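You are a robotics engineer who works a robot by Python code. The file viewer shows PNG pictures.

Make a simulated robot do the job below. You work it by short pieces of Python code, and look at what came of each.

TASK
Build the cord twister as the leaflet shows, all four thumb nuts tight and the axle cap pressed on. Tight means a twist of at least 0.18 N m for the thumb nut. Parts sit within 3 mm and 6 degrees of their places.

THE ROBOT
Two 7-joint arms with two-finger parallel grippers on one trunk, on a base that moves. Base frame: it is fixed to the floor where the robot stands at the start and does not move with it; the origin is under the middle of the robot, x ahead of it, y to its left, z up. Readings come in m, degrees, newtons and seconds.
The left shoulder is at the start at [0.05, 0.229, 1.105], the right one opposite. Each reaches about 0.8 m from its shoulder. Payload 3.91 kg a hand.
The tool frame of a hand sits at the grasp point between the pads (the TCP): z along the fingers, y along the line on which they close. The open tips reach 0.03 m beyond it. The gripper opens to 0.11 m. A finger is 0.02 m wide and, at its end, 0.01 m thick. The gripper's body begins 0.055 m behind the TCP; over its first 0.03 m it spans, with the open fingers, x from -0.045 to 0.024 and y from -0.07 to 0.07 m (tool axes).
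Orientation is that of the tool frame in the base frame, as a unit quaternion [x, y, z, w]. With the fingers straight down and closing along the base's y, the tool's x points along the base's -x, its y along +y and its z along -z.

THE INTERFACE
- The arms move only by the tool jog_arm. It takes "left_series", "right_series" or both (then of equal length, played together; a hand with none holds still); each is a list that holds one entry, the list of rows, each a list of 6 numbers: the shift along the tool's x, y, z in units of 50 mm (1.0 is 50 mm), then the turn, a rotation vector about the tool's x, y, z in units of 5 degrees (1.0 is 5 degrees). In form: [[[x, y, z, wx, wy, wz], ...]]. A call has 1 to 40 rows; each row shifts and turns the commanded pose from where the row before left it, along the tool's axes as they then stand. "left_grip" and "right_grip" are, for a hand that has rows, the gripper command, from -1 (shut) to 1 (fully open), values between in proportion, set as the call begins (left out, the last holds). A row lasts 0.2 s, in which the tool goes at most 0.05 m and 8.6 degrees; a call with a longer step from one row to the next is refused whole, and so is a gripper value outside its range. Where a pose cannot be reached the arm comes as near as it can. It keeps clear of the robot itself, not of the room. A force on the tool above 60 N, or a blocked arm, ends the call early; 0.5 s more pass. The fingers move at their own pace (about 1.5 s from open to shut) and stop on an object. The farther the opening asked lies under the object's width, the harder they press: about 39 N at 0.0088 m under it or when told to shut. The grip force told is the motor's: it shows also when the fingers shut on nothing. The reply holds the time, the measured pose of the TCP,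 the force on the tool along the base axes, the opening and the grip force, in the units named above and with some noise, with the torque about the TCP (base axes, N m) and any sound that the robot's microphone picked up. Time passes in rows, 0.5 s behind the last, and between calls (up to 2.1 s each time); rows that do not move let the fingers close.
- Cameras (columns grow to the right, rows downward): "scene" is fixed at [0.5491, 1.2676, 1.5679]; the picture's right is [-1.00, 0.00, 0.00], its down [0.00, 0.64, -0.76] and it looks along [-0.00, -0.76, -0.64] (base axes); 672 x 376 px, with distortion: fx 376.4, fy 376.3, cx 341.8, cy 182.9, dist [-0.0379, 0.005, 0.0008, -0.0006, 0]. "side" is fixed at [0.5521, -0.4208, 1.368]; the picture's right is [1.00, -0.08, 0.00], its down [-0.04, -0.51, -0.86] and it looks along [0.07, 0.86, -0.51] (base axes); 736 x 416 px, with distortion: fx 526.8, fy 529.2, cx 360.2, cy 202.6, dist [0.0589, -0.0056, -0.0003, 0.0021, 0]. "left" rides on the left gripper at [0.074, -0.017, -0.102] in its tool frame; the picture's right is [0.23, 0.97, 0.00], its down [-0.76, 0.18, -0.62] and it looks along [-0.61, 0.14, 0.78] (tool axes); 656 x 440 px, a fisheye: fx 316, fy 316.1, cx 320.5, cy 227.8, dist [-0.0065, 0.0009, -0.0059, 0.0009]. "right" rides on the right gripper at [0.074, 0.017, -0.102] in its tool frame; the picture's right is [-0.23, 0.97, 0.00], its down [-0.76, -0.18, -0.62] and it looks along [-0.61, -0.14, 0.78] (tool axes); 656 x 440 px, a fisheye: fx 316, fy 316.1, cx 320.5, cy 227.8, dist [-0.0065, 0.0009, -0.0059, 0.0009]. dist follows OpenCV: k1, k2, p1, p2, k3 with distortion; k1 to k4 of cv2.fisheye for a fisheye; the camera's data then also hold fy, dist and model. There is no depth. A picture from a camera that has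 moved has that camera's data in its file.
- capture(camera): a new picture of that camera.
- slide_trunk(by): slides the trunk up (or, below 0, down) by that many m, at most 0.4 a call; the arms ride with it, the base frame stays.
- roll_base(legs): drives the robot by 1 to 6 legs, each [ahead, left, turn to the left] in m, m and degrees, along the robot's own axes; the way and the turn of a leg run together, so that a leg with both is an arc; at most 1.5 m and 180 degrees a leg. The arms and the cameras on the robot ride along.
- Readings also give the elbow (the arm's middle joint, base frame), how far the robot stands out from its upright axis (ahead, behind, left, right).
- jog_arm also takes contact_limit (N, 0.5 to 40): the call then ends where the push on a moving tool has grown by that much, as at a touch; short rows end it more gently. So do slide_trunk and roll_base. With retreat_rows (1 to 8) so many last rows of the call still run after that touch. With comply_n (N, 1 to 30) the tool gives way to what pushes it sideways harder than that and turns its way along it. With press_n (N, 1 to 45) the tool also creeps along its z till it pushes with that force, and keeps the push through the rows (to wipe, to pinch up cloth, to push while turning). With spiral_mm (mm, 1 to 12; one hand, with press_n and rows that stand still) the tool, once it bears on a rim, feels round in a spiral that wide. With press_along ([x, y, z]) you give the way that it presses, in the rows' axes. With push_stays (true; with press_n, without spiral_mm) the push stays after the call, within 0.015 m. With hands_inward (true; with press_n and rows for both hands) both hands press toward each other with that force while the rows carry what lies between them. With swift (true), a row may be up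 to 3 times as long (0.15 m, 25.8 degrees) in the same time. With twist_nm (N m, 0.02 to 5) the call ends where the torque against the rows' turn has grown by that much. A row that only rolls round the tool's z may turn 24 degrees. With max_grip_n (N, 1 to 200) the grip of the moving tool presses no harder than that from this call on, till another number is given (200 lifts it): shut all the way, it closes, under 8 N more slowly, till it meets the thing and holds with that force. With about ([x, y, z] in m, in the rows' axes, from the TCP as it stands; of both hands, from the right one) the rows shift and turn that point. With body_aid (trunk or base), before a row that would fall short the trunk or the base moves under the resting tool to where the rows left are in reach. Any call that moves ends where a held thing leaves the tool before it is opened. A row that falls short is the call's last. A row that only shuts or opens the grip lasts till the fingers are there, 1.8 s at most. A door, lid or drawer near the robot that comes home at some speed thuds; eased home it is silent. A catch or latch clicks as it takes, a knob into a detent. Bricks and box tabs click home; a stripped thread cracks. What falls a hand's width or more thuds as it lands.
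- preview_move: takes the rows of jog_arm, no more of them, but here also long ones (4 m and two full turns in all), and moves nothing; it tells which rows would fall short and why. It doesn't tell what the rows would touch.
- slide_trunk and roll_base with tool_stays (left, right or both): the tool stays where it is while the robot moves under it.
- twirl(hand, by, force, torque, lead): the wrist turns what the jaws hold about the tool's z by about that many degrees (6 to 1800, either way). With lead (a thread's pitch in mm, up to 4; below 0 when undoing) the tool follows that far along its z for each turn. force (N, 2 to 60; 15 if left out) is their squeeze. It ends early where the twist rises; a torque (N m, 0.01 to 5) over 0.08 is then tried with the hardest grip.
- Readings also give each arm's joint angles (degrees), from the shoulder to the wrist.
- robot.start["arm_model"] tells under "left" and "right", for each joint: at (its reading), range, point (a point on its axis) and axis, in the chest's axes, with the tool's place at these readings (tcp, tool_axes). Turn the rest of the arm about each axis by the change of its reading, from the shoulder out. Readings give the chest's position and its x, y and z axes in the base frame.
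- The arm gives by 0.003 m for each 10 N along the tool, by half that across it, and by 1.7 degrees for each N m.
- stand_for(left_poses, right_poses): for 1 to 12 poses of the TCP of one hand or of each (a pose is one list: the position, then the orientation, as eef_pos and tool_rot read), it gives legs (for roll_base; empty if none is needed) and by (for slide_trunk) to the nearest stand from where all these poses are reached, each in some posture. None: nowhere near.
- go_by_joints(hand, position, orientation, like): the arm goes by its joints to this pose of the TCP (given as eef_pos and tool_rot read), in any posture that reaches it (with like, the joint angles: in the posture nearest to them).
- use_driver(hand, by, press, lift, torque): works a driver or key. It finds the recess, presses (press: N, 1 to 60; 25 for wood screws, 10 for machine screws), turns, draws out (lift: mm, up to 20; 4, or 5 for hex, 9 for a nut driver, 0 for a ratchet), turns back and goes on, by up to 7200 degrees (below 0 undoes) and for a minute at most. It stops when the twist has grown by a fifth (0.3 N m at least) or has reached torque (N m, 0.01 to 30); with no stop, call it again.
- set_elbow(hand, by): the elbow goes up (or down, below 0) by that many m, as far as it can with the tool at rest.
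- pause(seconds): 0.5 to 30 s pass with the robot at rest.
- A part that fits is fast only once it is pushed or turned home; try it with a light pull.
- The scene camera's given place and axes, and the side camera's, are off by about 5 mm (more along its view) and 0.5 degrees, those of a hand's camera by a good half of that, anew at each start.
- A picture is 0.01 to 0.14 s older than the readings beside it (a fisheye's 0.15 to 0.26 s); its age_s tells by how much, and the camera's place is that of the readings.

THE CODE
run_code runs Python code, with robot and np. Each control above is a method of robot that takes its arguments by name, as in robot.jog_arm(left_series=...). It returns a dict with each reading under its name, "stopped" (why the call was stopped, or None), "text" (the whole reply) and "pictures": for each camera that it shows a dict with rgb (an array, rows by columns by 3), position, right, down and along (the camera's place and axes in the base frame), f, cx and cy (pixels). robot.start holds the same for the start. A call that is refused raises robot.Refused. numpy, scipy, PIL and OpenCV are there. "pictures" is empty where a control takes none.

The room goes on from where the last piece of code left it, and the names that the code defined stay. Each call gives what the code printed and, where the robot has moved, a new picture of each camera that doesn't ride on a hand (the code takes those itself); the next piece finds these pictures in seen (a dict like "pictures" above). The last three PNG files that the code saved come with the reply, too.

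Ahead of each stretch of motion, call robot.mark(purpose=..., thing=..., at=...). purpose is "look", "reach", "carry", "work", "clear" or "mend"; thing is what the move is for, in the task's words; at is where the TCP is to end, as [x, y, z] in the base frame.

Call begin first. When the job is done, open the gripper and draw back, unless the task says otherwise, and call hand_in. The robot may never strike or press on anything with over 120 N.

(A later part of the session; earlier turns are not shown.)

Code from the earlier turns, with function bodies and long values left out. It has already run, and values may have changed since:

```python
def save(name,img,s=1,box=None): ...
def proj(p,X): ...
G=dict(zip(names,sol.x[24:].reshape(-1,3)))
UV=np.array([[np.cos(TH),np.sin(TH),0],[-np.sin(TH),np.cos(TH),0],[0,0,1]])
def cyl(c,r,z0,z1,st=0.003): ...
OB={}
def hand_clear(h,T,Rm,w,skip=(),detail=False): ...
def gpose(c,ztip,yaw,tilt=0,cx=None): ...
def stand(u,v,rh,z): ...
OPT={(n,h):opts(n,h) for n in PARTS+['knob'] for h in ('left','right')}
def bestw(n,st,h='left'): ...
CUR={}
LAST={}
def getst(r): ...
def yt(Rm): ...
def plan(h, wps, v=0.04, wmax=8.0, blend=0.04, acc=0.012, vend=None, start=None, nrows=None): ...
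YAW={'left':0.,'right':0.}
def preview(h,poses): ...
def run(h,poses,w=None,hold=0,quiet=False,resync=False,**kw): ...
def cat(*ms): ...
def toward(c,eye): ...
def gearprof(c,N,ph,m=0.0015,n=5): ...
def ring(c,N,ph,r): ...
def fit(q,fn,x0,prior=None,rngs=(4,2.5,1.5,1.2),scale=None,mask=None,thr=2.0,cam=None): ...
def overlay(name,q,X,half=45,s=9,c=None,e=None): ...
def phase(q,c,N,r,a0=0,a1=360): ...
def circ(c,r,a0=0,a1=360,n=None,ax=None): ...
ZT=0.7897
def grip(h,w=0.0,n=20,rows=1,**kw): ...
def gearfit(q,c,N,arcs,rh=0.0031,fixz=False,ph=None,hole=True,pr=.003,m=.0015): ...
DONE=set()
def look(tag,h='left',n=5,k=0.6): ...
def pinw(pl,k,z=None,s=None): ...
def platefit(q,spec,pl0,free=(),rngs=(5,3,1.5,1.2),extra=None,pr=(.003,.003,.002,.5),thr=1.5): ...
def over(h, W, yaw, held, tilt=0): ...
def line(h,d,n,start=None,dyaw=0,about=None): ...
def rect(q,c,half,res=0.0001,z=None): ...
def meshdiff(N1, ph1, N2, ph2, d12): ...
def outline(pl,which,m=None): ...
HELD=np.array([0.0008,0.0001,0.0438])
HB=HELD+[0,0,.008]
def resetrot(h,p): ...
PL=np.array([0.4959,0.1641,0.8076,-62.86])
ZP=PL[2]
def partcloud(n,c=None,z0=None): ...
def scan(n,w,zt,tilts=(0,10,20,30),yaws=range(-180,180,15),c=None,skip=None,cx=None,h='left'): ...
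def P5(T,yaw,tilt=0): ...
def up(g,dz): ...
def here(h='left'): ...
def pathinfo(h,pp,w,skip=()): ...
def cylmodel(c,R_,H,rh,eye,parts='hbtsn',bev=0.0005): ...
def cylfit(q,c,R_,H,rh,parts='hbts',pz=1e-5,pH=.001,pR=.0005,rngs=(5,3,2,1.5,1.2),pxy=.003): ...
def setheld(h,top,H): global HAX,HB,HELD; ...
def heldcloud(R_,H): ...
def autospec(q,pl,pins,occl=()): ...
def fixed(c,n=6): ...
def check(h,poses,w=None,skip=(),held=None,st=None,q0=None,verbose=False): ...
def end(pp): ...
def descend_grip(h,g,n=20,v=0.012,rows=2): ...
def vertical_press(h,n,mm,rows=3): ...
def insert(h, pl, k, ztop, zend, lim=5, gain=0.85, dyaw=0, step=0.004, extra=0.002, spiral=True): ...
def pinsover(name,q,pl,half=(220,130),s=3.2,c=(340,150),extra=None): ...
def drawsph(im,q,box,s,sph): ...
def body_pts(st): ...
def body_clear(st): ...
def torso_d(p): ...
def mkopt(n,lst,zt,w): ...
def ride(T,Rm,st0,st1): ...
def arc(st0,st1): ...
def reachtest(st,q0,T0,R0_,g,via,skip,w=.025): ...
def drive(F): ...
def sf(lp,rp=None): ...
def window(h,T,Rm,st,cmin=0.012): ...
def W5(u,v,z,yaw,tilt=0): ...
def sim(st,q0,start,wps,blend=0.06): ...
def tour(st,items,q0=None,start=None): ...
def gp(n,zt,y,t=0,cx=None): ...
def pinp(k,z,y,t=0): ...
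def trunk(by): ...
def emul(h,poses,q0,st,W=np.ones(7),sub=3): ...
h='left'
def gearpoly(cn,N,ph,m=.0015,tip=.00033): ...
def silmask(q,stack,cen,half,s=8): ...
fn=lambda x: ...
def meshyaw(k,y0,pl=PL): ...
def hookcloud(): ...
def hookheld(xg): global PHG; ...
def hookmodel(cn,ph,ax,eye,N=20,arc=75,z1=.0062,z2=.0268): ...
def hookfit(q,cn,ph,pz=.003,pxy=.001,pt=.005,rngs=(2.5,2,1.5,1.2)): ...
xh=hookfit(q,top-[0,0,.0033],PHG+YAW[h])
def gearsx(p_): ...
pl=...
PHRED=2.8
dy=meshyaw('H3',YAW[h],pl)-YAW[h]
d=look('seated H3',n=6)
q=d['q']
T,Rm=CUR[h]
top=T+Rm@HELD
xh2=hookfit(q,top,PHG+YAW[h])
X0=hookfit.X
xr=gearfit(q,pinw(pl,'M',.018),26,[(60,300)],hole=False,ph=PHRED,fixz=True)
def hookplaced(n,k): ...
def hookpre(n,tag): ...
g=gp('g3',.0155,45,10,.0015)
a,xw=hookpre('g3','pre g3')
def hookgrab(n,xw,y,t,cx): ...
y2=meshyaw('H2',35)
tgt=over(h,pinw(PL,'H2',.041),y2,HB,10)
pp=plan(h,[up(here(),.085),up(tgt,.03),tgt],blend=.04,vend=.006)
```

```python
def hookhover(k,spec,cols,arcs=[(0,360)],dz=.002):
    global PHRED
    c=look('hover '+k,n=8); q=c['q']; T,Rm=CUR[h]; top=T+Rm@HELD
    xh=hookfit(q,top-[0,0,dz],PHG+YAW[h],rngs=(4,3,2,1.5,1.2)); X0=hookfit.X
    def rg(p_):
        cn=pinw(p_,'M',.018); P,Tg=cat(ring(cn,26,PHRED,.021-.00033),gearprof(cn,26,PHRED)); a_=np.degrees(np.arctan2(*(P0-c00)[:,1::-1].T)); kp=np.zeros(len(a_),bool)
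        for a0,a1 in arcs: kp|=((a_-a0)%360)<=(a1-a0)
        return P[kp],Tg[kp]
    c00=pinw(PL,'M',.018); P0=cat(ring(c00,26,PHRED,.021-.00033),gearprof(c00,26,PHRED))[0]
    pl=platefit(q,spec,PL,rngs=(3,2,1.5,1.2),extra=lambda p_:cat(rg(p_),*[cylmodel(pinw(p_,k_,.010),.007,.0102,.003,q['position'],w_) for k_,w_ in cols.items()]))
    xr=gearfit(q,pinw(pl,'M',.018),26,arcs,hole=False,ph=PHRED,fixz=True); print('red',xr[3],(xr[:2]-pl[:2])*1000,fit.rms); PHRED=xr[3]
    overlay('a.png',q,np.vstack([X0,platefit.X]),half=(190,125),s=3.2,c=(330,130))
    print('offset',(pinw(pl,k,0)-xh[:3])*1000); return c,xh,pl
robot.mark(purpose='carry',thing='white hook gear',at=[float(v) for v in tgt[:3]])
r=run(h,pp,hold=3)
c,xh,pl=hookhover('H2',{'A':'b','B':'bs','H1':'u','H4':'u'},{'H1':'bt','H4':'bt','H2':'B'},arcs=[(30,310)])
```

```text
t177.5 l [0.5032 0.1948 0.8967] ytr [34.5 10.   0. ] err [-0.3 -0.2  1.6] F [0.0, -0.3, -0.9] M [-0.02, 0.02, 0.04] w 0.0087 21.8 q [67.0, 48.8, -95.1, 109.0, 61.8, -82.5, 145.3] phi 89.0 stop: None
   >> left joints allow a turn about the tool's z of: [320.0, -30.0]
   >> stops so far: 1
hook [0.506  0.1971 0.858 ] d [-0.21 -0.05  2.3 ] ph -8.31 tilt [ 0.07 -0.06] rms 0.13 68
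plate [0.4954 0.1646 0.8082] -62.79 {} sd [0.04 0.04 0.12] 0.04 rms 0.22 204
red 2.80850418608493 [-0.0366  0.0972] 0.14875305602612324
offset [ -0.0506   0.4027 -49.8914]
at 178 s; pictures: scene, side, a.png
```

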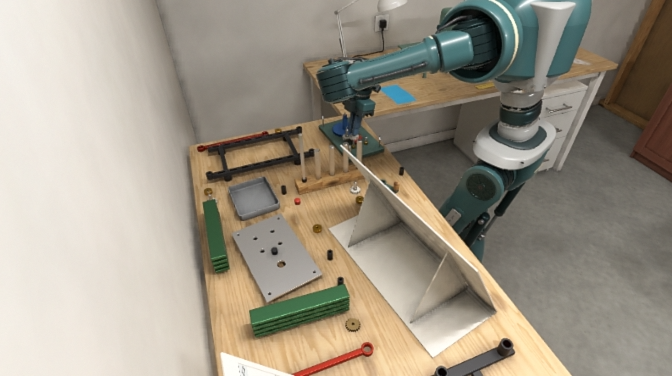

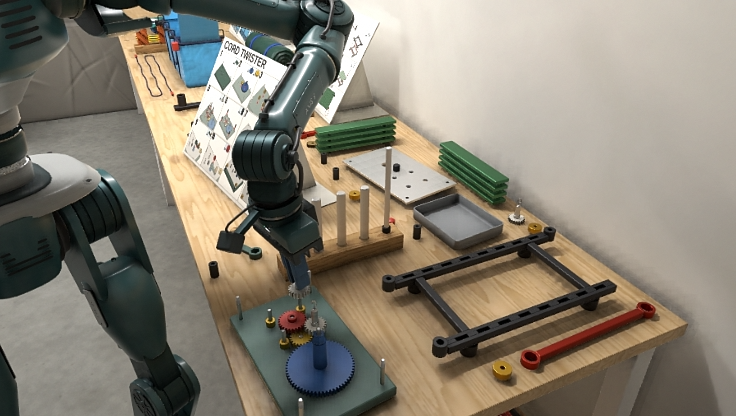

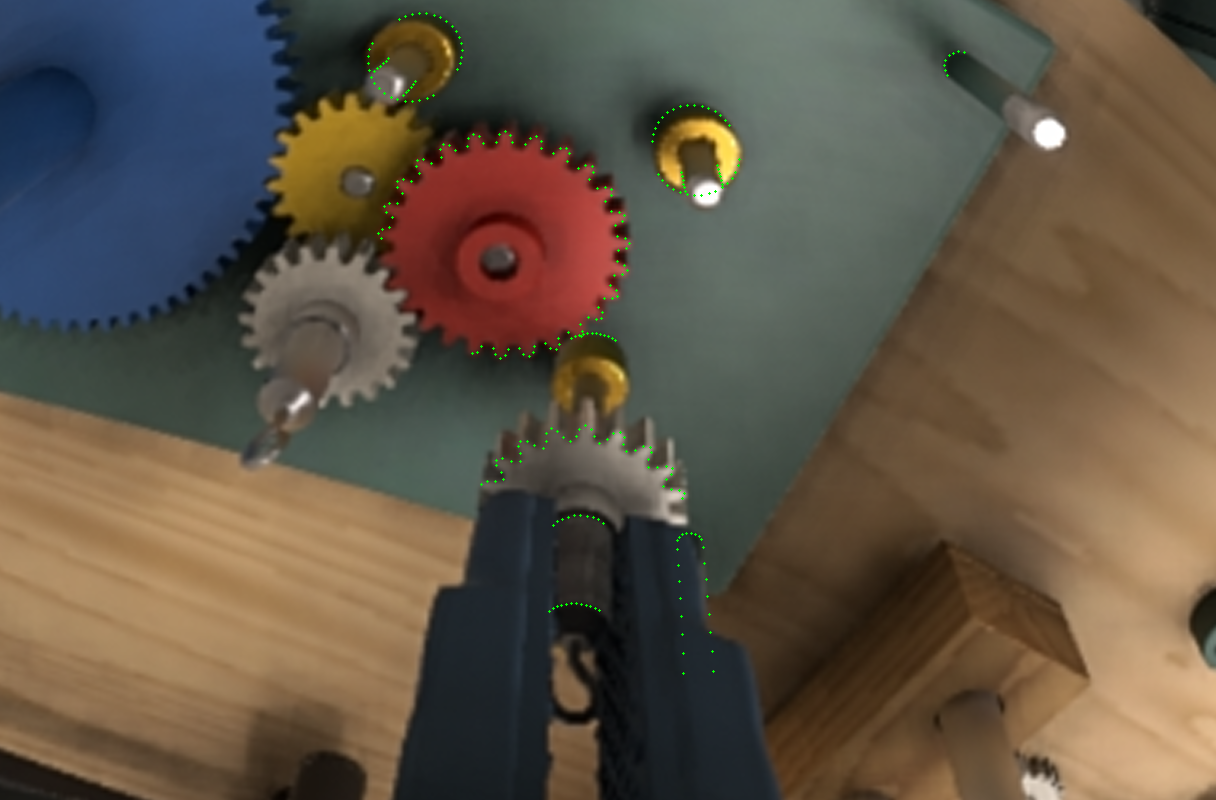

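```python
c,xh,pl=hookhover('H2',{'A':'bs'},{'H1':'bt','H4':'b','H2':'bs'},arcs=[(30,310)],dz=0)
def hookdown(k,xh,pl,arcs):
    hookheld(xh); dy=meshyaw(k,YAW[h],pl)-YAW[h]; print('dyaw',dy)
    robot.mark(purpose='carry',thing='white hook gear',at=[float(v) for v in over(h,pinw(pl,k,.010),YAW[h],HB,yt(CUR[h][1])[1])[:3]])
    left=insert(h,pl,k,.0303,.010,lim=5,dyaw=dy,extra=.001,gain=.9)
    d=look('seated '+k,n=6); q=d['q']; T,Rm=CUR[h]; top=T+Rm@HELD
    xh2=hookfit(q,top,PHG+YAW[h]); X0=hookfit.X
    xr=gearfit(q,pinw(pl,'M',.018),26,arcs,hole=False,ph=PHRED); print('red',xr,'hook-red',((xh2[:3]-xr[:3])*1000).round(2),'nominal',((pinw(pl,k,0)-pinw(pl,'M',0))*1000).round(2), 'top over plate',(xh2[2]-pl[2])*1000)
    overlay('a.png',q,np.vstack([X0,gearfit.X]),half=(150,110),s=4,c=(330,130)); return d
d=hookdown('H2',xh,pl,[(130,310)])
```

```text
hook [0.5059 0.1972 0.8585] d [-0.21 -0.05  0.32] ph -8.26 tilt [ 0.09 -0.06] rms 0.12 69
plate [0.4954 0.1648 0.8084] -62.78 {} sd [0.04 0.04 0.12] 0.04 rms 0.19 184
red 2.844534907196301 [-0.0266  0.0755] 0.14701682960230125
offset [  0.0217   0.4685 -50.1087]
held [ 3.3214  0.0254 38.1478] [ 4.7104  0.0176 46.0263]
dyaw -0.3230135814020727
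offset [  0.02   0.47 -32.11] gap 11.8
t179.1 l [0.5045 0.1944 0.8838] ytr [33.9 10.   0.1] err [ 1.3 -1.3 20.2] F [-0.3, 1.5, 0.2] M [0.05, 0.01, 0.01] w 0.0087 21.8 q [67.0, 48.1, -97.0, 107.7, 61.2, -80.5, 145.1] phi 87.0 stop: stopped in row 5 (left hand): the force on the tool changed by as much as was asked; the commanded pose now lies on the row's line, as far along as the tool got
   >> left joints allow a turn about the tool's z of: [330.0, -30.0]
   >> stops so far: 1
   >> stopped in row 5 (left hand): the force on the tool changed by as much as was asked; the commanded pose now lies on the row's line, as far along as the tool got
bottom now at 29.2 mm
t197.3 l [0.5045 0.1965 0.8648] ytr [33.1 10.1  0.5] err [  0.    2.1 -19. ] F [-1.2, 2.6, 6.0] M [0.07, 0.0, 0.01] w 0.0087 21.4 q [61.7, 47.1, -93.4, 105.1, 58.1, -80.7, 142.7] phi 90.0 stop: None
   >> left joints allow a turn about the tool's z of: [330.0, -30.0]
   >> the left tool went since the first touch: [0.0, -0.0004, 0.0]
   >> stops so far: 1
after feeling: bottom at 10.2 mm
hook [0.5068 0.1981 0.8262] d [-0.04 -0.03  0.02] ph -9.8 tilt [0.14 0.01] rms 0.14 71
red [0.4956 0.1662 0.8238 5.1614 0.0004 0.0031] hook-red [11.18 31.92  2.43] nominal [10.53 32.85  0.  ] top over plate 17.800651181629323
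at 197 s; pictures: scene, side, a.png
```

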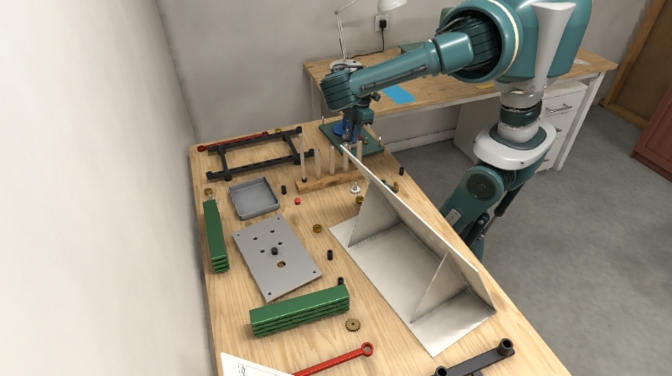

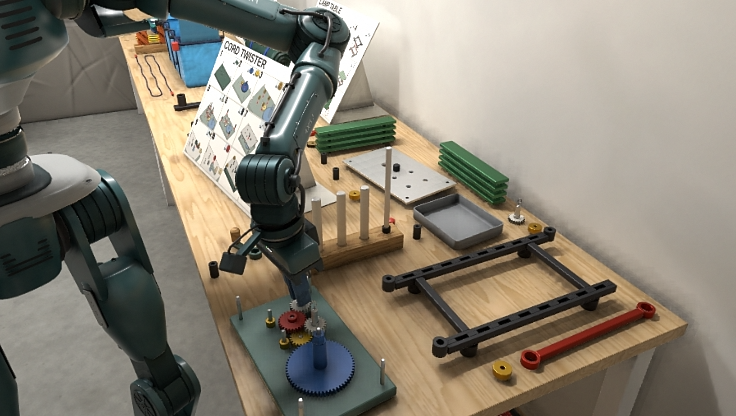

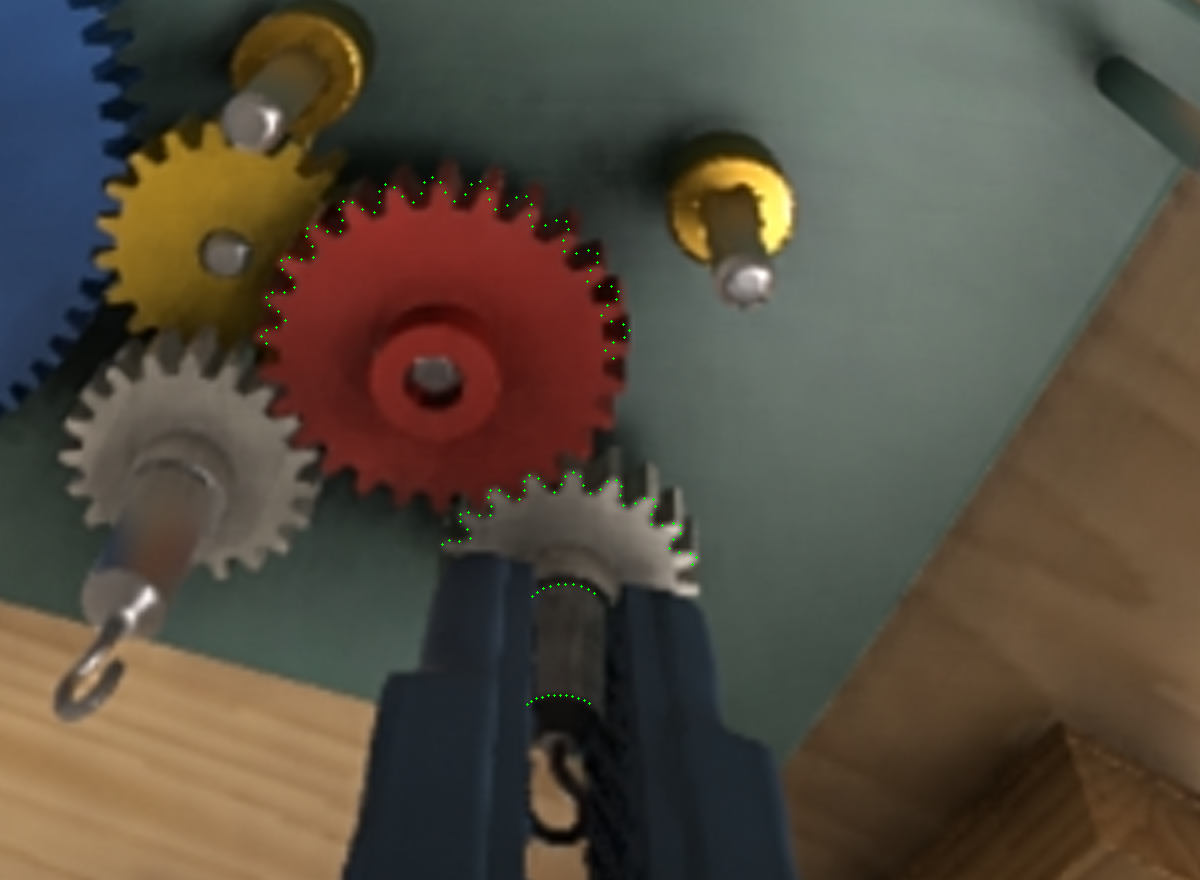

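```python
robot.mark(purpose='clear',thing='white hook gear',at=[float(v) for v in CUR[h][0]+[0,0,.06]])
grip(h,.022,n=None,rows=2)
e=look('released H2',n=8,k=1.0); q=e['q']
best=max([(phase(q,pinw(PL,'M',.018)+[dx,dy,0],26,.0195,130,310)[1],dx,dy) for dx in np.arange(-.004,.0041,.0005) for dy in np.arange(-.004,.0041,.0005)]); print(best)
xr=gearfit(q,pinw(PL,'M',.018)+[best[1],best[2],0],26,[(130,310)],hole=False,fixz=True); print(xr,fit.rms); X0=gearfit.X
p0=PL.copy(); p0[:2]=xr[:2]
pl=platefit(q,{'A':'bs'},p0,rngs=(3,2,1.5,1.2),extra=lambda p_:cat(circ(pinw(p_,'M',.024),.0031),circ(pinw(p_,'I',.008),.003),*[cylmodel(pinw(p_,k_,.010),.007,.0102,.003,q['position'],w_) for k_,w_ in {'H1':'bt'}.items()]))
overlay('a.png',q,np.vstack([X0,platefit.X]),half=(190,125),s=3.2,c=(330,130))
def insert(h,pl,k,ztop,zend,lim=5,gain=0.85,dyaw=0,step=0.004,extra=0.002,spiral=True):
    T,Rm=CUR[h]; B=T+Rm@HB; d=pinw(pl,k,zend)-B; print('offset',(d*1000).round(2),'gap',round((B[2]-pl[2]-ztop)*1000,1))
    gap=B[2]-pl[2]-ztop; d1=max(gap-0.003,0)
    p1=line(h,[d[0]*gain,d[1]*gain,-d1*.6],1,dyaw=dyaw,about=B); p1+=line(h,[0,0,-d1*.4],1,p1[-1]); p1+=line(h,[0,0,-0.002],1,p1[-1]); rest=-d[2]+extra-d1-.002
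    p2=line(h,[0,0,-rest],int(np.ceil(rest/step)),p1[-1])
    r=run(h,p1+p2,contact_limit=lim); bot=lambda:(CUR[h][0]+CUR[h][1]@HB)[2]-pl[2]; left=bot(); print('bottom now at %.1f mm'%(left*1000))
    if r['stopped'] and left>ztop-0.0035:
        rest=left-zend+extra; p=line(h,[0,0,-.003],2); p+=line(h,[0,0,-rest+.003],int(np.ceil(rest/step)),p[-1])
        r=run(h,p,contact_limit=lim+3); left=bot(); print('second push: bottom at %.1f mm'%(left*1000))
    return left
```

```text
t198.5 l [0.5045 0.1966 0.8649] ytr [33.  10.2  0.6] err [0.4 0.6 0.6] F [0.1, -0.6, 1.2] M [-0.01, -0.01, 0.0] w 0.0218 0.0 q [61.7, 47.1, -93.4, 105.2, 58.1, -80.8, 142.7] phi 90.0 stop: None
   >> left joints allow a turn about the tool's z of: [330.0, -30.0]
   >> stops so far: 1
(np.float64(22.293363858949295), np.float64(0.0), np.float64(0.0014999999999999996))
[0.4961 0.1657 0.8256 2.705  0.0003 0.0031] 0.13893038382462808
plate [0.4961 0.1657 0.8077] -62.69 {} sd [0.04 0.04 0.09] 0.04 rms 0.29 121
at 199 s; pictures: scene, side, a.png
```

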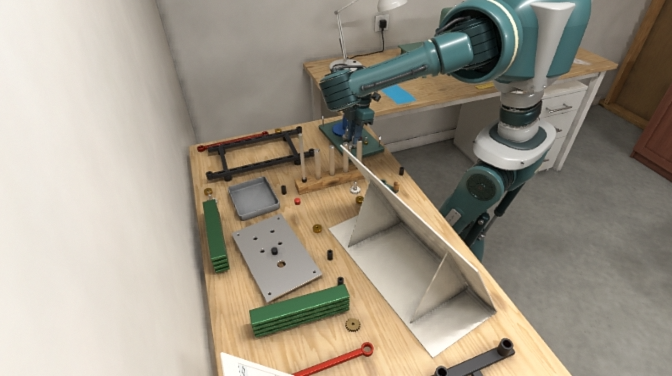

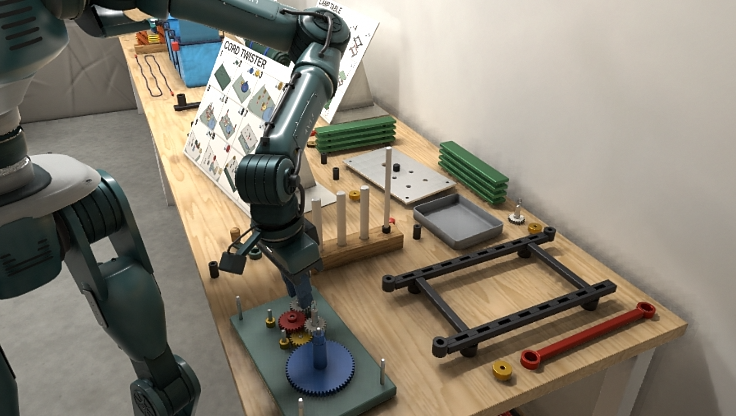

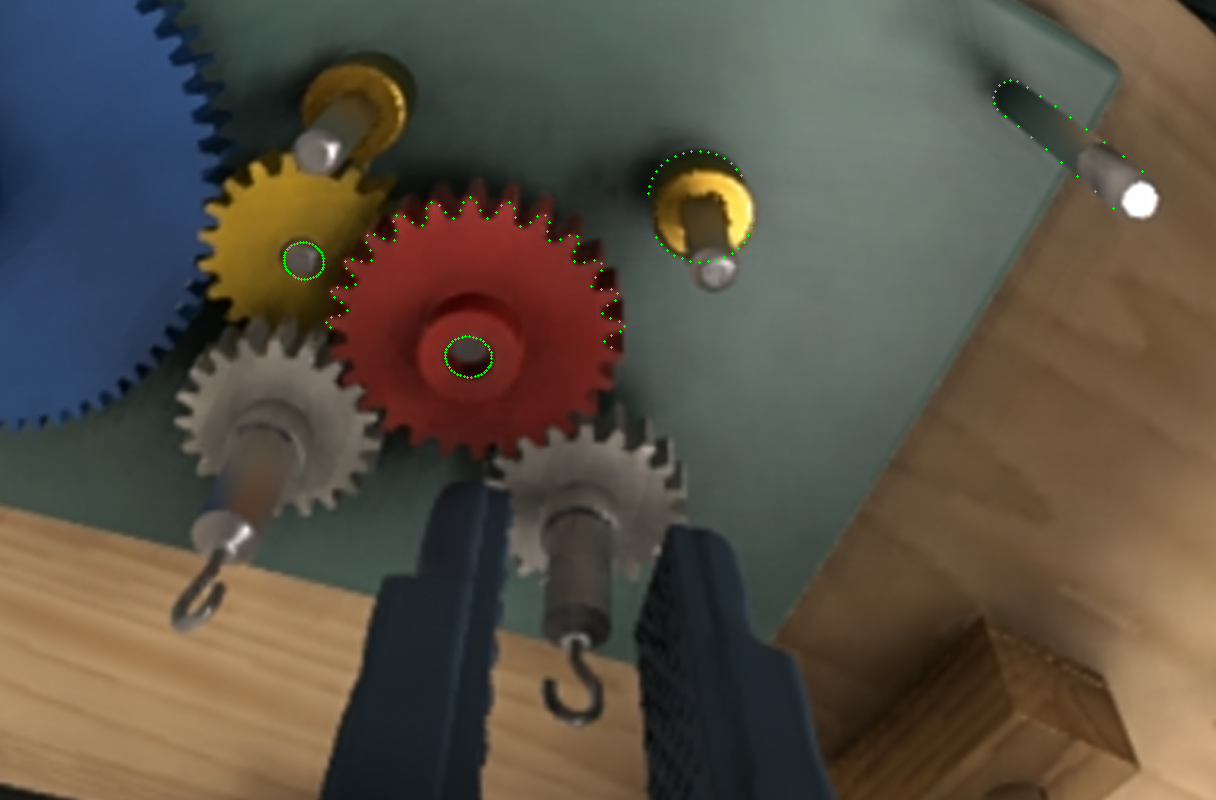

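```python
PHRED=2.72; hookplaced('g3','H2')
for n in ('sp1','sp2','sp3','sp4'): scan(n,.024,ZT+.008,tilts=(0,10,20),yaws=range(-120,226,15))
scan('knob',.024,.8075,tilts=(0,10,20),yaws=range(-120,226,15))
```

```text
sp1       -120 -105  -90  -75  -60  -45  -30  -15    0   15   30   45   60   75   90  105  120  135  150  165  180  195  210  225
  tilt  0   55   50   47   45   46   46   45   46   49   50   54   59   55   50   47   45   46   46   27   17   23   31   54   59
  tilt 10   55   49   45   44   46   47   45   45   48   52   56   58   53   48   46   45   47   46   25   -2    1   20   50   55
  tilt 20   51   46   43   42   43   45   45   45   47   52   56   57   52   48   38   31   32   44   25   -7  -14   20   38   43
sp2       -120 -105  -90  -75  -60  -45  -30  -15    0   15   30   45   60   75   90  105  120  135  150  165  180  195  210  225
  tilt  0    5    3    0    3    2    0    5    0  -10   -4    4   12    5    3    0    3    2    0    5    8    8   11   10    7
  tilt 10   12    9    6    3    2   -3   -7   -9  -14  -17  -15  -12   -4   -6    0    3    4    9    9   10   12   17   22   16
  tilt 20    9    7    7    7    2   -3  -12  -14  -26  -32  -30  -18  -15   -6    0    5    9    7    7    7   10   14   19   13
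sp3       -120 -105  -90  -75  -60  -45  -30  -15    0   15   30   45   60   75   90  105  120  135  150  165  180  195  210  225
  tilt  0   34   31   29   28   30   29   29   30   20   -3    0   17   34   31   29   28   30   29   29   30   33   38   43   38
  tilt 10   32   29   27   27   29   29   27   20   15   -3  -10   11   14   19   25   29   30   28   27   28   31   36   42   37
  tilt 20   28   26   25   26   29   29   16    3   -6  -13  -16  -14   -8    0   13   28   29   26   25   26   29   33   39   34
sp4       -120 -105  -90  -75  -60  -45  -30  -15    0   15   30   45   60   75   90  105  120  135  150  165  180  195  210  225
  tilt  0   22   28   28   30   25   19   15   12   13   13   12   15   22   28   28   30   25   19   15   12   13   13   12   15
  tilt 10   13   19   23   23   17   12    8   10   13   13   13   18   22   27   28   28   26   22   17   14   13   13   10    8
  tilt 20    4   10   14   14    8    4    4   10   10    4    1    3    0   16   27   26   25   21   18   16   13   13    8    4
knob      -120 -105  -90  -75  -60  -45  -30  -15    0   15   30   45   60   75   90  105  120  135  150  165  180  195  210  225
  tilt  0   76   71   71   96   77   70   73   97   99   99   99   99   76   71   71   96   77   70   73   74   69   72   76   83
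  tilt 10   65   63   67   98   87   78   85   95   97   99   99   99   87   81   78   95   70   64   60   53   45   46   51   60
  tilt 20   54   54   50   97   82   76   80   75   75   80   87   87   91   86   80   80   65   46   37   36   25   25   30   40
at 199 s; pictures: none, as the robot has not moved
```

```python
mkopt('sp1',[(-90,0),(-60,0),(-30,0),(0,0),(30,0),(60,0),(90,0),(120,0),(-60,10),(-90,10),(90,10),(120,10)],.008,.024)
mkopt('sp2',[(45,0),(40,0),(-120,10),(135,10),(180,10),(195,10),(210,10),(180,0),(195,0),(150,10),(120,20),(-90,20)],.008,.024)
for n in ('sp3','sp4'): mkopt(n,[(-60,0),(-30,0),(60,0),(90,0),(120,0),(90,10),(120,10),(105,20),(150,15),(-60,10)],.008,.024)
OPT['knob','left']=[(y,t,*gpose(G['knob'],.8075,y,t)) for y,t in [(120,0),(90,0),(150,0),(-60,0),(-90,0),(-120,0),(180,0)]]
names=['g1','g4','sp1','sp2','sp3','sp4','knob','nut1','nut2','nut3','nut4','H1','H4','A','B','C','D']
print('%22s'%'',' '.join('%5s'%n for n in names))
for z in (1.259,1.245,1.23):
  for v,rh in [(.19,-67),(.17,-67),(.15,-67),(.17,-60),(.15,-60),(.13,-60),(.17,-74),(.19,-74)]:
    s_=stand(.172,v,rh,z); print('z%.3f v%.3f rh%d c%3d'%(z,v,rh,body_clear(s_)*1000),' '.join('%5d'%bestw(n,s_)[0] for n in names))
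s_=stand(.172,.17,-67,1.245)
for n in names[:7]: print(n,sorted([window('left',T,Rm,s_)+(y,t) for y,t,T,Rm in OPT[n,'left']],key=lambda a:-a[0])[:5])
```

```text
sp1 [(-90, 0), (-60, 0), (-30, 0), (0, 0), (30, 0), (60, 0), (90, 0), (120, 0), (-60, 10), (-90, 10), (90, 10), (120, 10)]
sp2 [(45, 0), (40, 0), (-120, 10), (135, 10), (180, 10), (195, 10), (210, 10), (180, 0), (195, 0), (150, 10), (120, 20), (-90, 20)]
sp3 [(-60, 0), (-30, 0), (60, 0), (90, 0), (120, 0), (90, 10), (120, 10), (105, 20), (150, 15), (-60, 10)]
sp4 [(-60, 0), (-30, 0), (60, 0), (90, 0), (120, 0), (90, 10), (120, 10), (105, 20), (150, 15), (-60, 10)]
                          g1    g4   sp1   sp2   sp3   sp4  knob  nut1  nut2  nut3  nut4    H1    H4     A     B     C     D
z1.259 v0.190 rh-67 c 62    16     0    28    52    40    24     0    16    16     0     0    52    88    48    36    96   112
z1.259 v0.170 rh-67 c 62    16    80    28    52    44    12     0    20    20     0     0    48    80    48    32    92   108
z1.259 v0.150 rh-67 c 62    24    88    28    44    36     4     0    24    20     0   104    52    72    44    24    92    96
z1.259 v0.170 rh-60 c 65     8     0    32    52    20    32    20     8     4     0     0    64   100    52    36   108   116
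z1.259 v0.150 rh-60 c 65    16     0    32    52    20    28    16    16     4     0     0    60    88    48    40   100   116
z1.259 v0.130 rh-60 c 65    16     0    32    48    24    20    16    16     8     0     0    52    80    44    36   100   108
z1.259 v0.170 rh-74 c 61    24    72    24    20    24     0     8    20    32    84    96    40    56    40    12    76    96
z1.259 v0.190 rh-74 c 61    24    76    28    28    36     0     8    24    32     0     0    48    68    44    20    84    96
z1.245 v0.190 rh-67 c 62    20    84    20    44    40    52     8    24    28     0     0    48    88    48    32    96   100
z1.245 v0.170 rh-67 c 62    24    84    24    44    40    36     8    24    32     0     0    48    80    44    28    92    92
z1.245 v0.150 rh-67 c 62    32    76     0    40    40     8     8    32    40    76   104    48    72    44    20    88    92
z1.245 v0.170 rh-60 c 65    16     0    24    44    24    40     8    16     8     0     0    56   100    48    36   104   116
z1.245 v0.150 rh-60 c 65    20    88    24    44    24    32     8    20    12     0     0    48    92    48    36    96   104
z1.245 v0.130 rh-60 c 65    24    84     0    48    28    32     8    24    16     0   108    48    84    44    36    96    92
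z1.245 v0.170 rh-74 c 60    32    64     0    20    48     0    12    32    44    76    96    40    56    40     8    76    88
z1.245 v0.190 rh-74 c 60    32    72     0    28    48     4    12    32    44    80   100    48    68    44    12    84    92
z1.230 v0.190 rh-67 c 62    28    84     0    36    36    52    24    32    36     0     0    44    84    44    28    92    92
z1.230 v0.170 rh-67 c 62    36    80     0    36    36    48    24    36    36    64   104    44    80    40    28    92    88
z1.230 v0.150 rh-67 c 62    44    72     0    36    36    44    20    48    36    64   100    40    68    40    20    84    88
z1.230 v0.170 rh-60 c 66    20    88    20    40    24    40     0    20    16     0     0    48    96    44    32   100    96
z1.230 v0.150 rh-60 c 66    28    92     0    36    24    40     0    28    20     0     0    44    92    44    28    92    92
z1.230 v0.130 rh-60 c 66    32    84     0    40    24    40     0    36    20    64   104    44    84    40    28    88    92
z1.230 v0.170 rh-74 c 60    60    60     0    36    44     8    36    64    44    72    92    40    56    40     4    76    80
z1.230 v0.190 rh-74 c 60    44    64     0    24    48    16    64    48    44    72   100    40    64    44     8    80    88
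g1 [(24, (28, 48), -60, 10), (24, (28, 48), -45, 10), (20, (28, 44), -30, 10), (20, (28, 44), -15, 10), (20, (36, 52), -60, 0)]
g4 [(84, (24, 104), 30, 30), (76, (24, 96), 0, 30), (76, (28, 100), 15, 30), (0, None, -30, 20), (0, None, -15, 20)]
sp1 [(24, (60, 80), 120, 10), (0, None, -90, 0), (0, None, -60, 0), (0, None, -30, 0), (0, None, 0, 0)]
sp2 [(44, (44, 84), 120, 20), (32, (48, 76), 135, 10), (32, (48, 76), 150, 10), (28, (48, 72), 180, 10), (24, (48, 68), 195, 10)]
sp3 [(40, (12, 48), 150, 15), (20, (8, 24), -60, 0), (20, (8, 24), -30, 0), (20, (8, 24), 60, 0), (20, (8, 24), 90, 0)]
sp4 [(36, (0, 32), 120, 10), (20, (0, 44), 150, 15), (16, (0, 12), 90, 10), (12, (0, 8), 105, 20), (0, None, -60, 0)]
knob [(8, (20, 24), 120, 0), (8, (20, 24), 90, 0), (8, (20, 24), 150, 0), (8, (20, 24), -60, 0), (8, (20, 24), -90, 0)]
at 199 s; pictures: none, as the robot has not moved
```

```python
st=getst(LAST)
for s_,lab in [(st,'now'),((st[0],st[1],st[2],1.283),'now high'),(stand(.172,.18,-67,1.259),'B'),(stand(.172,.18,-67,1.283),'B high'),(stand(.172,.18,-67,1.23),'B low')]:
    print(lab)
    s0=ride(CUR[h][0]+[0,0,.075],CUR[h][1],st,s_)
    for y,t in [(-60,10),(-30,10),(-15,20)]:
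        g=gp('g1',.0155,y,t,.0015); gg=up(g,.17); 
        print(' g1',y,t,end=''); tour(s_,[('',[gg,g])],start=s0)
    for y,t in [(15,30),(0,20),(15,20)]:
        g=gp('g4',.0155,y,t,.003); gg=up(g,.10)
        print(' g4',y,t,end=''); tour(s_,[('',[W5(.85,-.03,.96,10,20),gg,g])],start=s0)
```

```text
now
 g1 -60 10            arm  30@17/18 j4:  2 torso 173 short  0 q[59, 88, -114, 123, 42, -39, 43]
 g1 -30 10            arm  38@14/15 j4:  2 torso 172 short  6 q[57, 86, -113, 125, 36, -47, 79]
 g1 -15 20            arm  49@12/13 j3:  2 torso 152 short 30 q[81, 80, -145, 129, 13, -54, 118]
 g4 15 30            arm  39@17/18 j4:  8 torso 211 short 10 q[57, 45, -82, 10, 84, -38, 34]
 g4 0 20            arm  37@18/19 j4: 15 torso 211 short 35 q[57, 52, -78, 19, 94, -46, 12]
 g4 15 20            arm  48@18/19 j4:  4 torso 211 short 35 q[58, 48, -77, 14, 86, -49, 29]
now high
 g1 -60 10            arm  32@17/18 j4:  4 torso 174 short  0 q[55, 84, -114, 119, 38, -37, 47]
 g1 -30 10            arm  40@14/15 j4:  2 torso 173 short  0 q[53, 82, -112, 120, 32, -44, 83]
 g1 -15 20            arm  54@12/13 j3:  2 torso 153 short 27 q[76, 75, -145, 124, 9, -52, 125]
 g4 15 30            arm  43@17/18 j4:  7 torso 211 short 21 q[54, 43, -81, 10, 84, -35, 34]
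 g4 0 20            arm  61@18/19 j4:  6 torso 211 short 42 q[57, 46, -98, 8, 118, -43, 3]
 g4 15 20            arm  54@18/19 j4: 16 torso 211 short 47 q[55, 49, -75, 18, 84, -47, 32]
B
 g1 -60 10            arm  43@18/19 j3:  2 torso 160 short 29 q[84, 108, -145, 125, 39, -34, 27]
 g1 -30 10            arm  56@14/15 j4:  2 torso 159 short 38 q[79, 104, -144, 128, 26, -39, 72]
 g1 -15 20            arm  68@14/15 j4:  2 torso 145 short 63 q[70, 98, -145, 131, -4, -46, 116]
 g4 15 30            arm  56@18/19 j6: 25 torso 209 short  0 q[52, 63, -92, 33, 90, -31, 42]
 g4 0 20            arm  59@18/19 j4:  8 torso 209 short 10 q[52, 55, -82, 11, 113, -45, -6]
 g4 15 20            arm  58@18/19 j4:  4 torso 209 short 11 q[53, 55, -84, 14, 103, -45, 18]
B high
 g1 -60 10            arm  43@18/19 j3:  2 torso 161 short 21 q[77, 99, -145, 121, 28, -28, 44]
 g1 -30 10            arm  56@14/15 j4:  2 torso 160 short 27 q[71, 95, -141, 124, 17, -35, 87]
 g1 -15 20            arm  67@14/15 j3:  2 torso 145 short 55 q[66, 90, -145, 127, -9, -47, 126]
 g4 15 30            arm  50@18/19 j4: 19 torso 210 short  0 q[48, 56, -88, 21, 97, -30, 32]
 g4 0 20            arm  67@18/19 j4: 12 torso 210 short 21 q[49, 56, -83, 14, 114, -42, -4]
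 g4 15 20            arm  69@18/19 j4: 13 torso 210 short 23 q[50, 57, -85, 20, 103, -42, 22]
B low
 g1 -60 10            arm  43@18/19 j4:  2 torso 159 short 34 q[88, 117, -141, 130, 48, -42, 14]
 g1 -30 10            arm  56@14/15 j4:  2 torso 159 short 47 q[79, 111, -138, 133, 34, -43, 61]
 g1 -15 20            arm  43@ 7/15 j4:  2 torso 144 short 83 q[77, 109, -145, 136, 5, -46, 99]
 g4 15 30            arm  49@18/19 j6: 25 torso 209 short  0 q[56, 68, -94, 42, 84, -34, 47]
 g4 0 20            arm  47@18/19 j4:  5 torso 209 short  0 q[55, 54, -82, 8, 111, -48, -8]
 g4 15 20            arm  48@18/19 j4: 10 torso 209 short  0 q[56, 55, -84, 12, 102, -48, 16]
at 199 s; pictures: none, as the robot has not moved
```

```python
for n in ('rod1','rod2','rod3','rod4','rod5','block','crank','sp1','g1','nut1'): P_=OB[n]; print(n,P_.mean(0).round(3),P_[:,2].max().round(3),(UV@P_.mean(0)).round(3))
print(UV@CUR[h][0])
for y,t in [(-60,10),(-45,10),(-30,10),(-15,10),(-30,0)]:
    g=gp('g1',.0155,y,t,.0015)
    for nm,via in [('over',[up(here(),.06),P5([.50,.29,.975],y+15,0),P5([g[0],g[1]-.02,.975],y,0)]),('round',[up(here(),.05),P5([.455,.29,.915],y+20,0),P5([.445,.37,.905],y,0),up(g,.06)])]:
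        pp=plan(h,via+[up(g,.04)],blend=.04,vend=.008); pp+=plan(h,[g],start=end(pp)); print(y,t,nm,end=' '); check(h,pp,w=.022,skip=('g1','g3'))
```

```text
rod1 [0.492 0.325 0.876] 0.924 [0.577 0.123 0.876]
rod2 [0.535 0.342 0.876] 0.923 [0.623 0.124 0.876]
rod3 [0.576 0.358 0.876] 0.923 [0.667 0.123 0.876]
rod4 [0.618 0.375 0.875] 0.923 [0.712 0.124 0.875]
rod5 [0.66  0.391 0.908] 0.988 [0.757 0.123 0.908]
block [0.578 0.354 0.811] 0.821 [0.667 0.119 0.811]
crank [0.4   0.39  0.803] 0.83 [0.515 0.218 0.803]
sp1 [0.355 0.321 0.806] 0.816 [0.448 0.169 0.806]
g1 [0.506 0.402 0.805] 0.84 [0.618 0.19  0.805]
nut1 [0.493 0.451 0.8  ] 0.804 [0.624 0.24  0.8  ]
[ 0.5406 -0.0016  0.8642]
-60 10 over rows 23 hand [('red', (15, 0)), ('leaflet', (18, 22)), ('rod1', (19, 11)), ('g2', (23, 1))] arm 30 mm @22 joint 4 margin 9 @13 short 0.0 maxstep 12 end q [  58.   88. -113.  123.   42.  -39.   43.]
-60 10 round rows 22 hand [('rod1', (3, 11)), ('red', (14, 0)), ('leaflet', (18, 21)), ('g2', (24, 1))] arm 30 mm @21 joint 4 margin 7 @13 short 0.0 maxstep 11 end q [  58.   88. -113.  123.   42.  -39.   43.]
-45 10 over rows 22 hand [('red', (14, 0)), ('rod1', (17, 9)), ('g2', (21, 1)), ('nut1', (21, 21))] arm 34 mm @21 joint 4 margin 9 @12 short 0.0 maxstep 11 end q [  56.   87. -112.  124.   38.  -43.   62.]
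-45 10 round rows 20 hand [('rod1', (8, 9)), ('red', (14, 0)), ('nut1', (21, 19)), ('g2', (24, 1))] arm 34 mm @19 joint 4 margin 7 @11 short 0.0 maxstep 10 end q [  56.   87. -111.  124.   38.  -43.   62.]
-30 10 over rows 20 hand [('red', (14, 0)), ('nut1', (16, 19)), ('rod1', (19, 8)), ('g2', (21, 1))] arm 38 mm @19 joint 4 margin 9 @10 short 0.0 maxstep 12 end q [  55.   86. -110.  125.   36.  -47.   79.]
-30 10 round rows 19 hand [('rod1', (11, 7)), ('red', (14, 0)), ('nut1', (16, 18)), ('g2', (22, 1))] arm 38 mm @18 joint 4 margin 7 @10 short 0.0 maxstep 9 end q [  54.   86. -109.  125.   36.  -47.   79.]
-15 10 over rows 18 hand [('nut1', (14, 17)), ('red', (14, 0)), ('rod1', (17, 6)), ('g2', (22, 1))] arm 40 mm @17 joint 4 margin 9 @9 short 0.0 maxstep 12 end q [  53.   85. -108.  125.   35.  -51.   95.]
-15 10 round rows 17 hand [('red', (14, 0)), ('nut1', (14, 16)), ('rod1', (18, 5)), ('g2', (22, 1))] arm 40 mm @16 joint 4 margin 7 @8 short 0.0 maxstep 9 end q [  52.   85. -107.  125.   35.  -51.   95.]
-30 0 over rows 20 hand [('rod2', (8, 17)), ('rod1', (13, 16)), ('red', (14, 0)), ('g2', (21, 1))] arm 29 mm @19 joint 4 margin 10 @10 short 0.0 maxstep 12 end q [  56.   84. -106.  119.   57.  -51.   64.]
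-30 0 round rows 19 hand [('rod2', (8, 16)), ('rod1', (11, 7)), ('red', (14, 0)), ('g2', (22, 1))] arm 30 mm @18 joint 4 margin 8 @9 short 0.0 maxstep 11 end q [  57.   84. -106.  119.   57.  -51.   64.]
at 199 s; pictures: none, as the robot has not moved
```

```python
g=gp('g1',.0155,-40,10,.0015)
pp=plan(h,[up(here(),.10),P5([.50,.29,.98],-20,0),P5([g[0],g[1],.98],-40,3),up(g,.04)],blend=.045,vend=.008)
check(h,pp,w=.022); print([int(hand_clear(h,p[0],p[1],.022)*1000) for p in pp]); preview(h,pp)
robot.mark(purpose='reach',thing='white hook gear',at=[float(v) for v in g[:3]])
r=run(h,pp,hold=3)
a,xw=hookpre('g1','pre g1')
save('b.png',a['rgb'],2)
```

```text
rows 18 hand [('g3', (5, 0)), ('g1', (9, 17)), ('rod1', (24, 9)), ('rod2', (42, 14))] arm 56 mm @17 joint 4 margin 6 @12 short 0.0 maxstep 12 end q [  59.   93. -108.  130.   44.  -48.   62.]
[4, 4, 17, 85, 75, 65, 54, 41, 29, 24, 25, 26, 38, 43, 42, 24, 12, 8]
preview: every row is in reach
t202.8 l [0.4991 0.403  0.8715] ytr [-38.8  10.4  -0.1] err [-3.6 -1.8 -5. ] F [-0.2, 0.0, -0.2] M [-0.02, -0.01, 0.0] w 0.0218 0.1 q [54.1, 92.3, -104.3, 130.3, 41.4, -47.8, 64.8] phi 61.0 stop: None
   >> left joints allow a turn about the tool's z of: [230.0, -100.0]
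   >> stops so far: 1
(np.float64(13.997884832562919), np.float64(0.0009999999999999948), np.float64(-0.0005000000000000039))
[ 0.5066  0.4017  0.7977 -0.4272  0.0003  0.0031] 0.18683323969941407 90
at 203 s; pictures: scene, side, a.png, b.png
```

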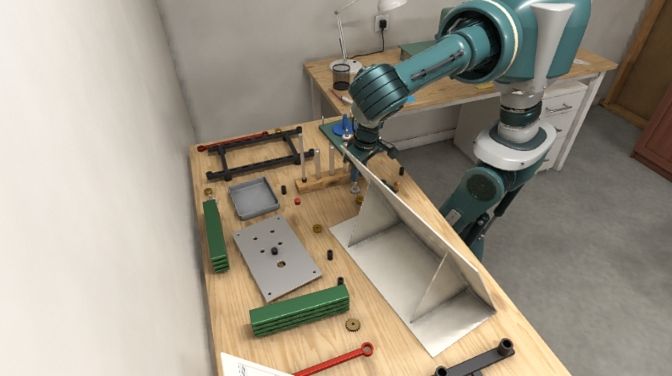

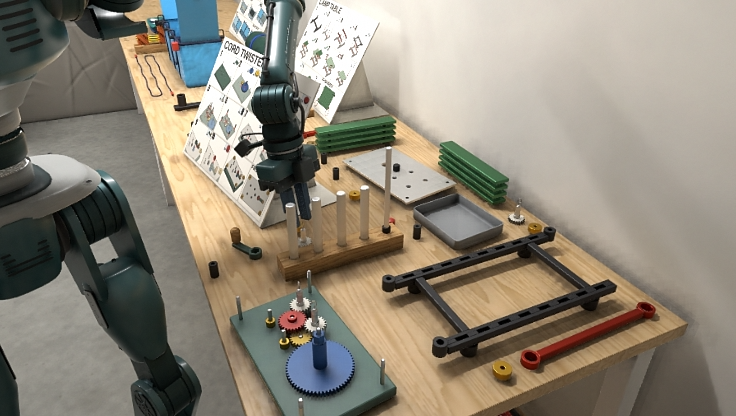

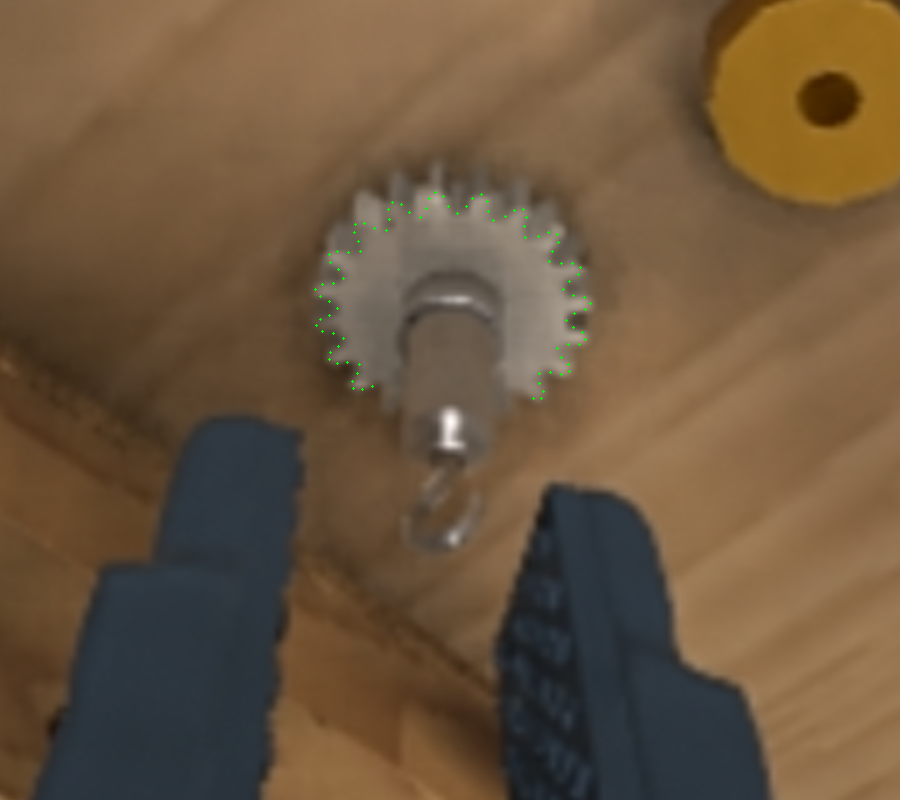

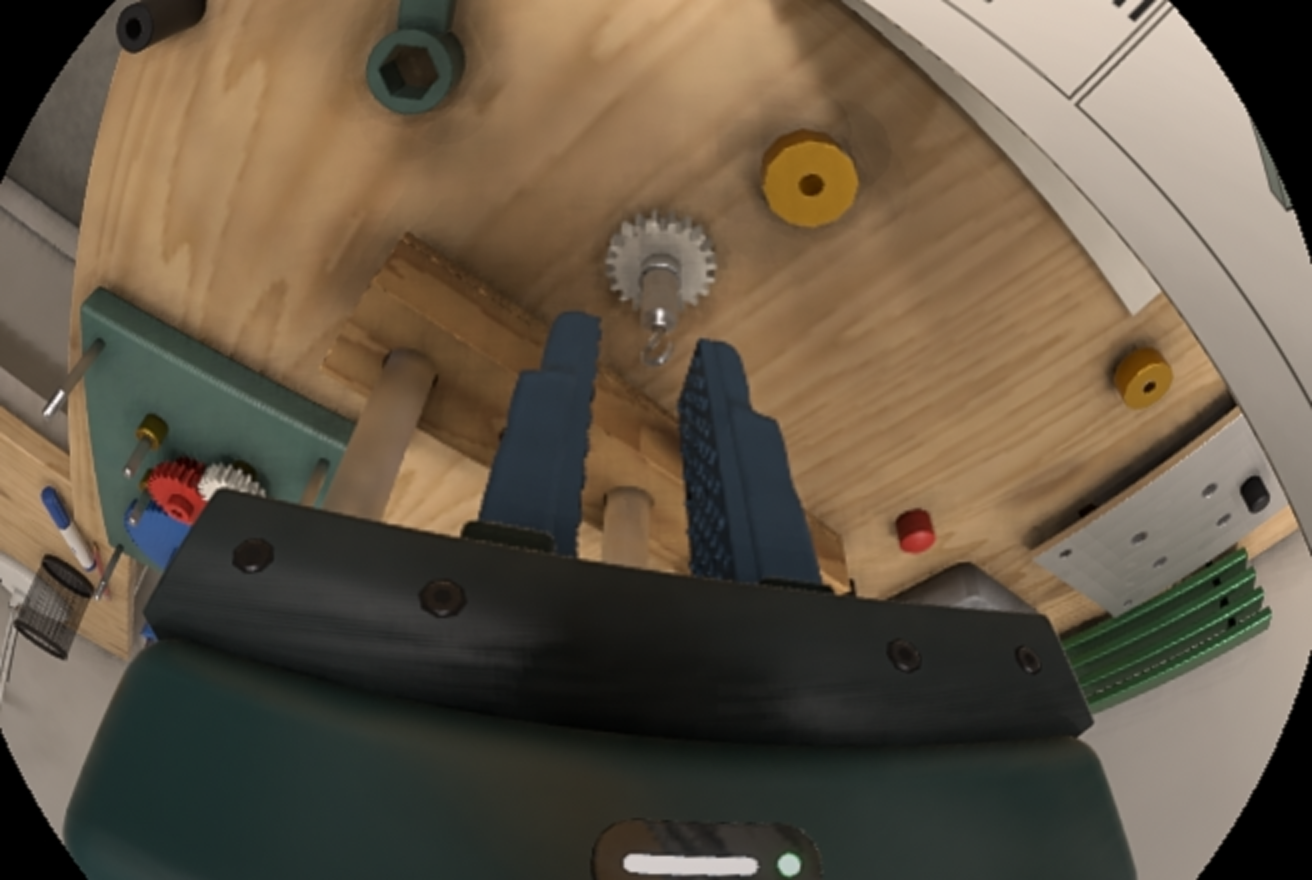

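```python
A_G1=a; q=a['q']
xn=cylfit(q,np.r_[G['nut1'][:2],ZT+.013],.014,.013,.003,parts='hBt',pz=.002); overlay('c.png',q,cylfit.X,half=(35,35),s=10)
check(h,plan(h,[P5(gpose(xw,ZT+.0155,-40,10,.0015)[0],-40,10)],v=.015),skip=('g1',))
b,xg=hookgrab('g1',xw,-40,10,.0015)
for k in ('H1','H4'):
    y2=meshyaw(k,-5); print(k,y2)
    tgt=over(h,pinw(PL,k,.040),y2,HB,10); T=CUR[h][0]
    pp=plan(h,[P5([T[0],T[1],.93],-40,8),P5([T[0]+.003,T[1]-.02,1.0],-35,-3),P5([.495,.28,1.0],-20,-3),up(tgt,.045),tgt],blend=.04,vend=.006)
    check(h,pp,held=hookcloud())
```

```text
cyl [0.4954 0.4512 0.8012] R,H,rh [12.83 10.47  3.32] rms 0.1 58
rows 4 hand [('nut1', (20, 3)), ('rod2', (22, 1)), ('rod1', (24, 0))] arm 35 mm @3 joint 4 margin 14 @0 short 0.0 maxstep 2 end q [  52.   87. -107.  124.   38.  -44.   67.]
t204.7 l [0.5031 0.4038 0.8385] ytr [-39.8  10.   -0.5] err [-0.6 -0.3  2. ] F [-0.1, 0.0, 0.1] M [-0.02, 0.01, 0.03] w 0.0218 0.2 q [51.4, 87.7, -105.9, 124.2, 38.6, -43.5, 66.3] phi 57.00000000000001 stop: None
   >> left joints allow a turn about the tool's z of: [240.0, -100.0]
   >> stops so far: 1
t206.5 l [0.5028 0.4037 0.8386] ytr [-39.8   9.9  -0.3] err [-0.9 -0.4  2.1] F [-0.1, -0.4, -0.6] M [0.0, 0.01, -0.03] w 0.0084 25.7 q [51.4, 87.6, -105.8, 124.2, 38.8, -44.0, 66.2] phi 57.00000000000001 stop: None
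   >> left joints allow a turn about the tool's z of: [240.0, -100.0]
   >> stops so far: 1
hook [0.506  0.401  0.7977] d [-0.61 -0.73  0.  ] ph -0.41 tilt [0. 0.] rms 0.42 61
held [ 2.945  -0.1003 39.5885] [ 4.3227 -0.0772 47.469 ]
H1 -3.1094759382211237
rows 16 hand [('rod2', (21, 0)), ('pinH1', (27, 15)), ('g3', (27, 14)), ('rod1', (32, 2))] arm 39 mm @0 joint 4 margin 8 @4 short 0.0 maxstep 12 end q [ 62.  46. -91. 115.  53. -84. 116.]
  held [21 23 39 40 35 31 26 27 42 56 40 29 25 26 19 17]
H4 -12.109475938221076
rows 17 hand [('rod2', (21, 0)), ('g2', (26, 15)), ('rod1', (32, 2)), ('g3', (53, 12))] arm 39 mm @0 joint 4 margin 8 @4 short 0.0 maxstep 12 end q [ 64.  41. -90. 106.  56. -81. 103.]
  held [21 23 39 40 36 31 26 27 42 60 45 39 30 26 26 19 17]
at 207 s; pictures: scene, side, c.png, b.png
```

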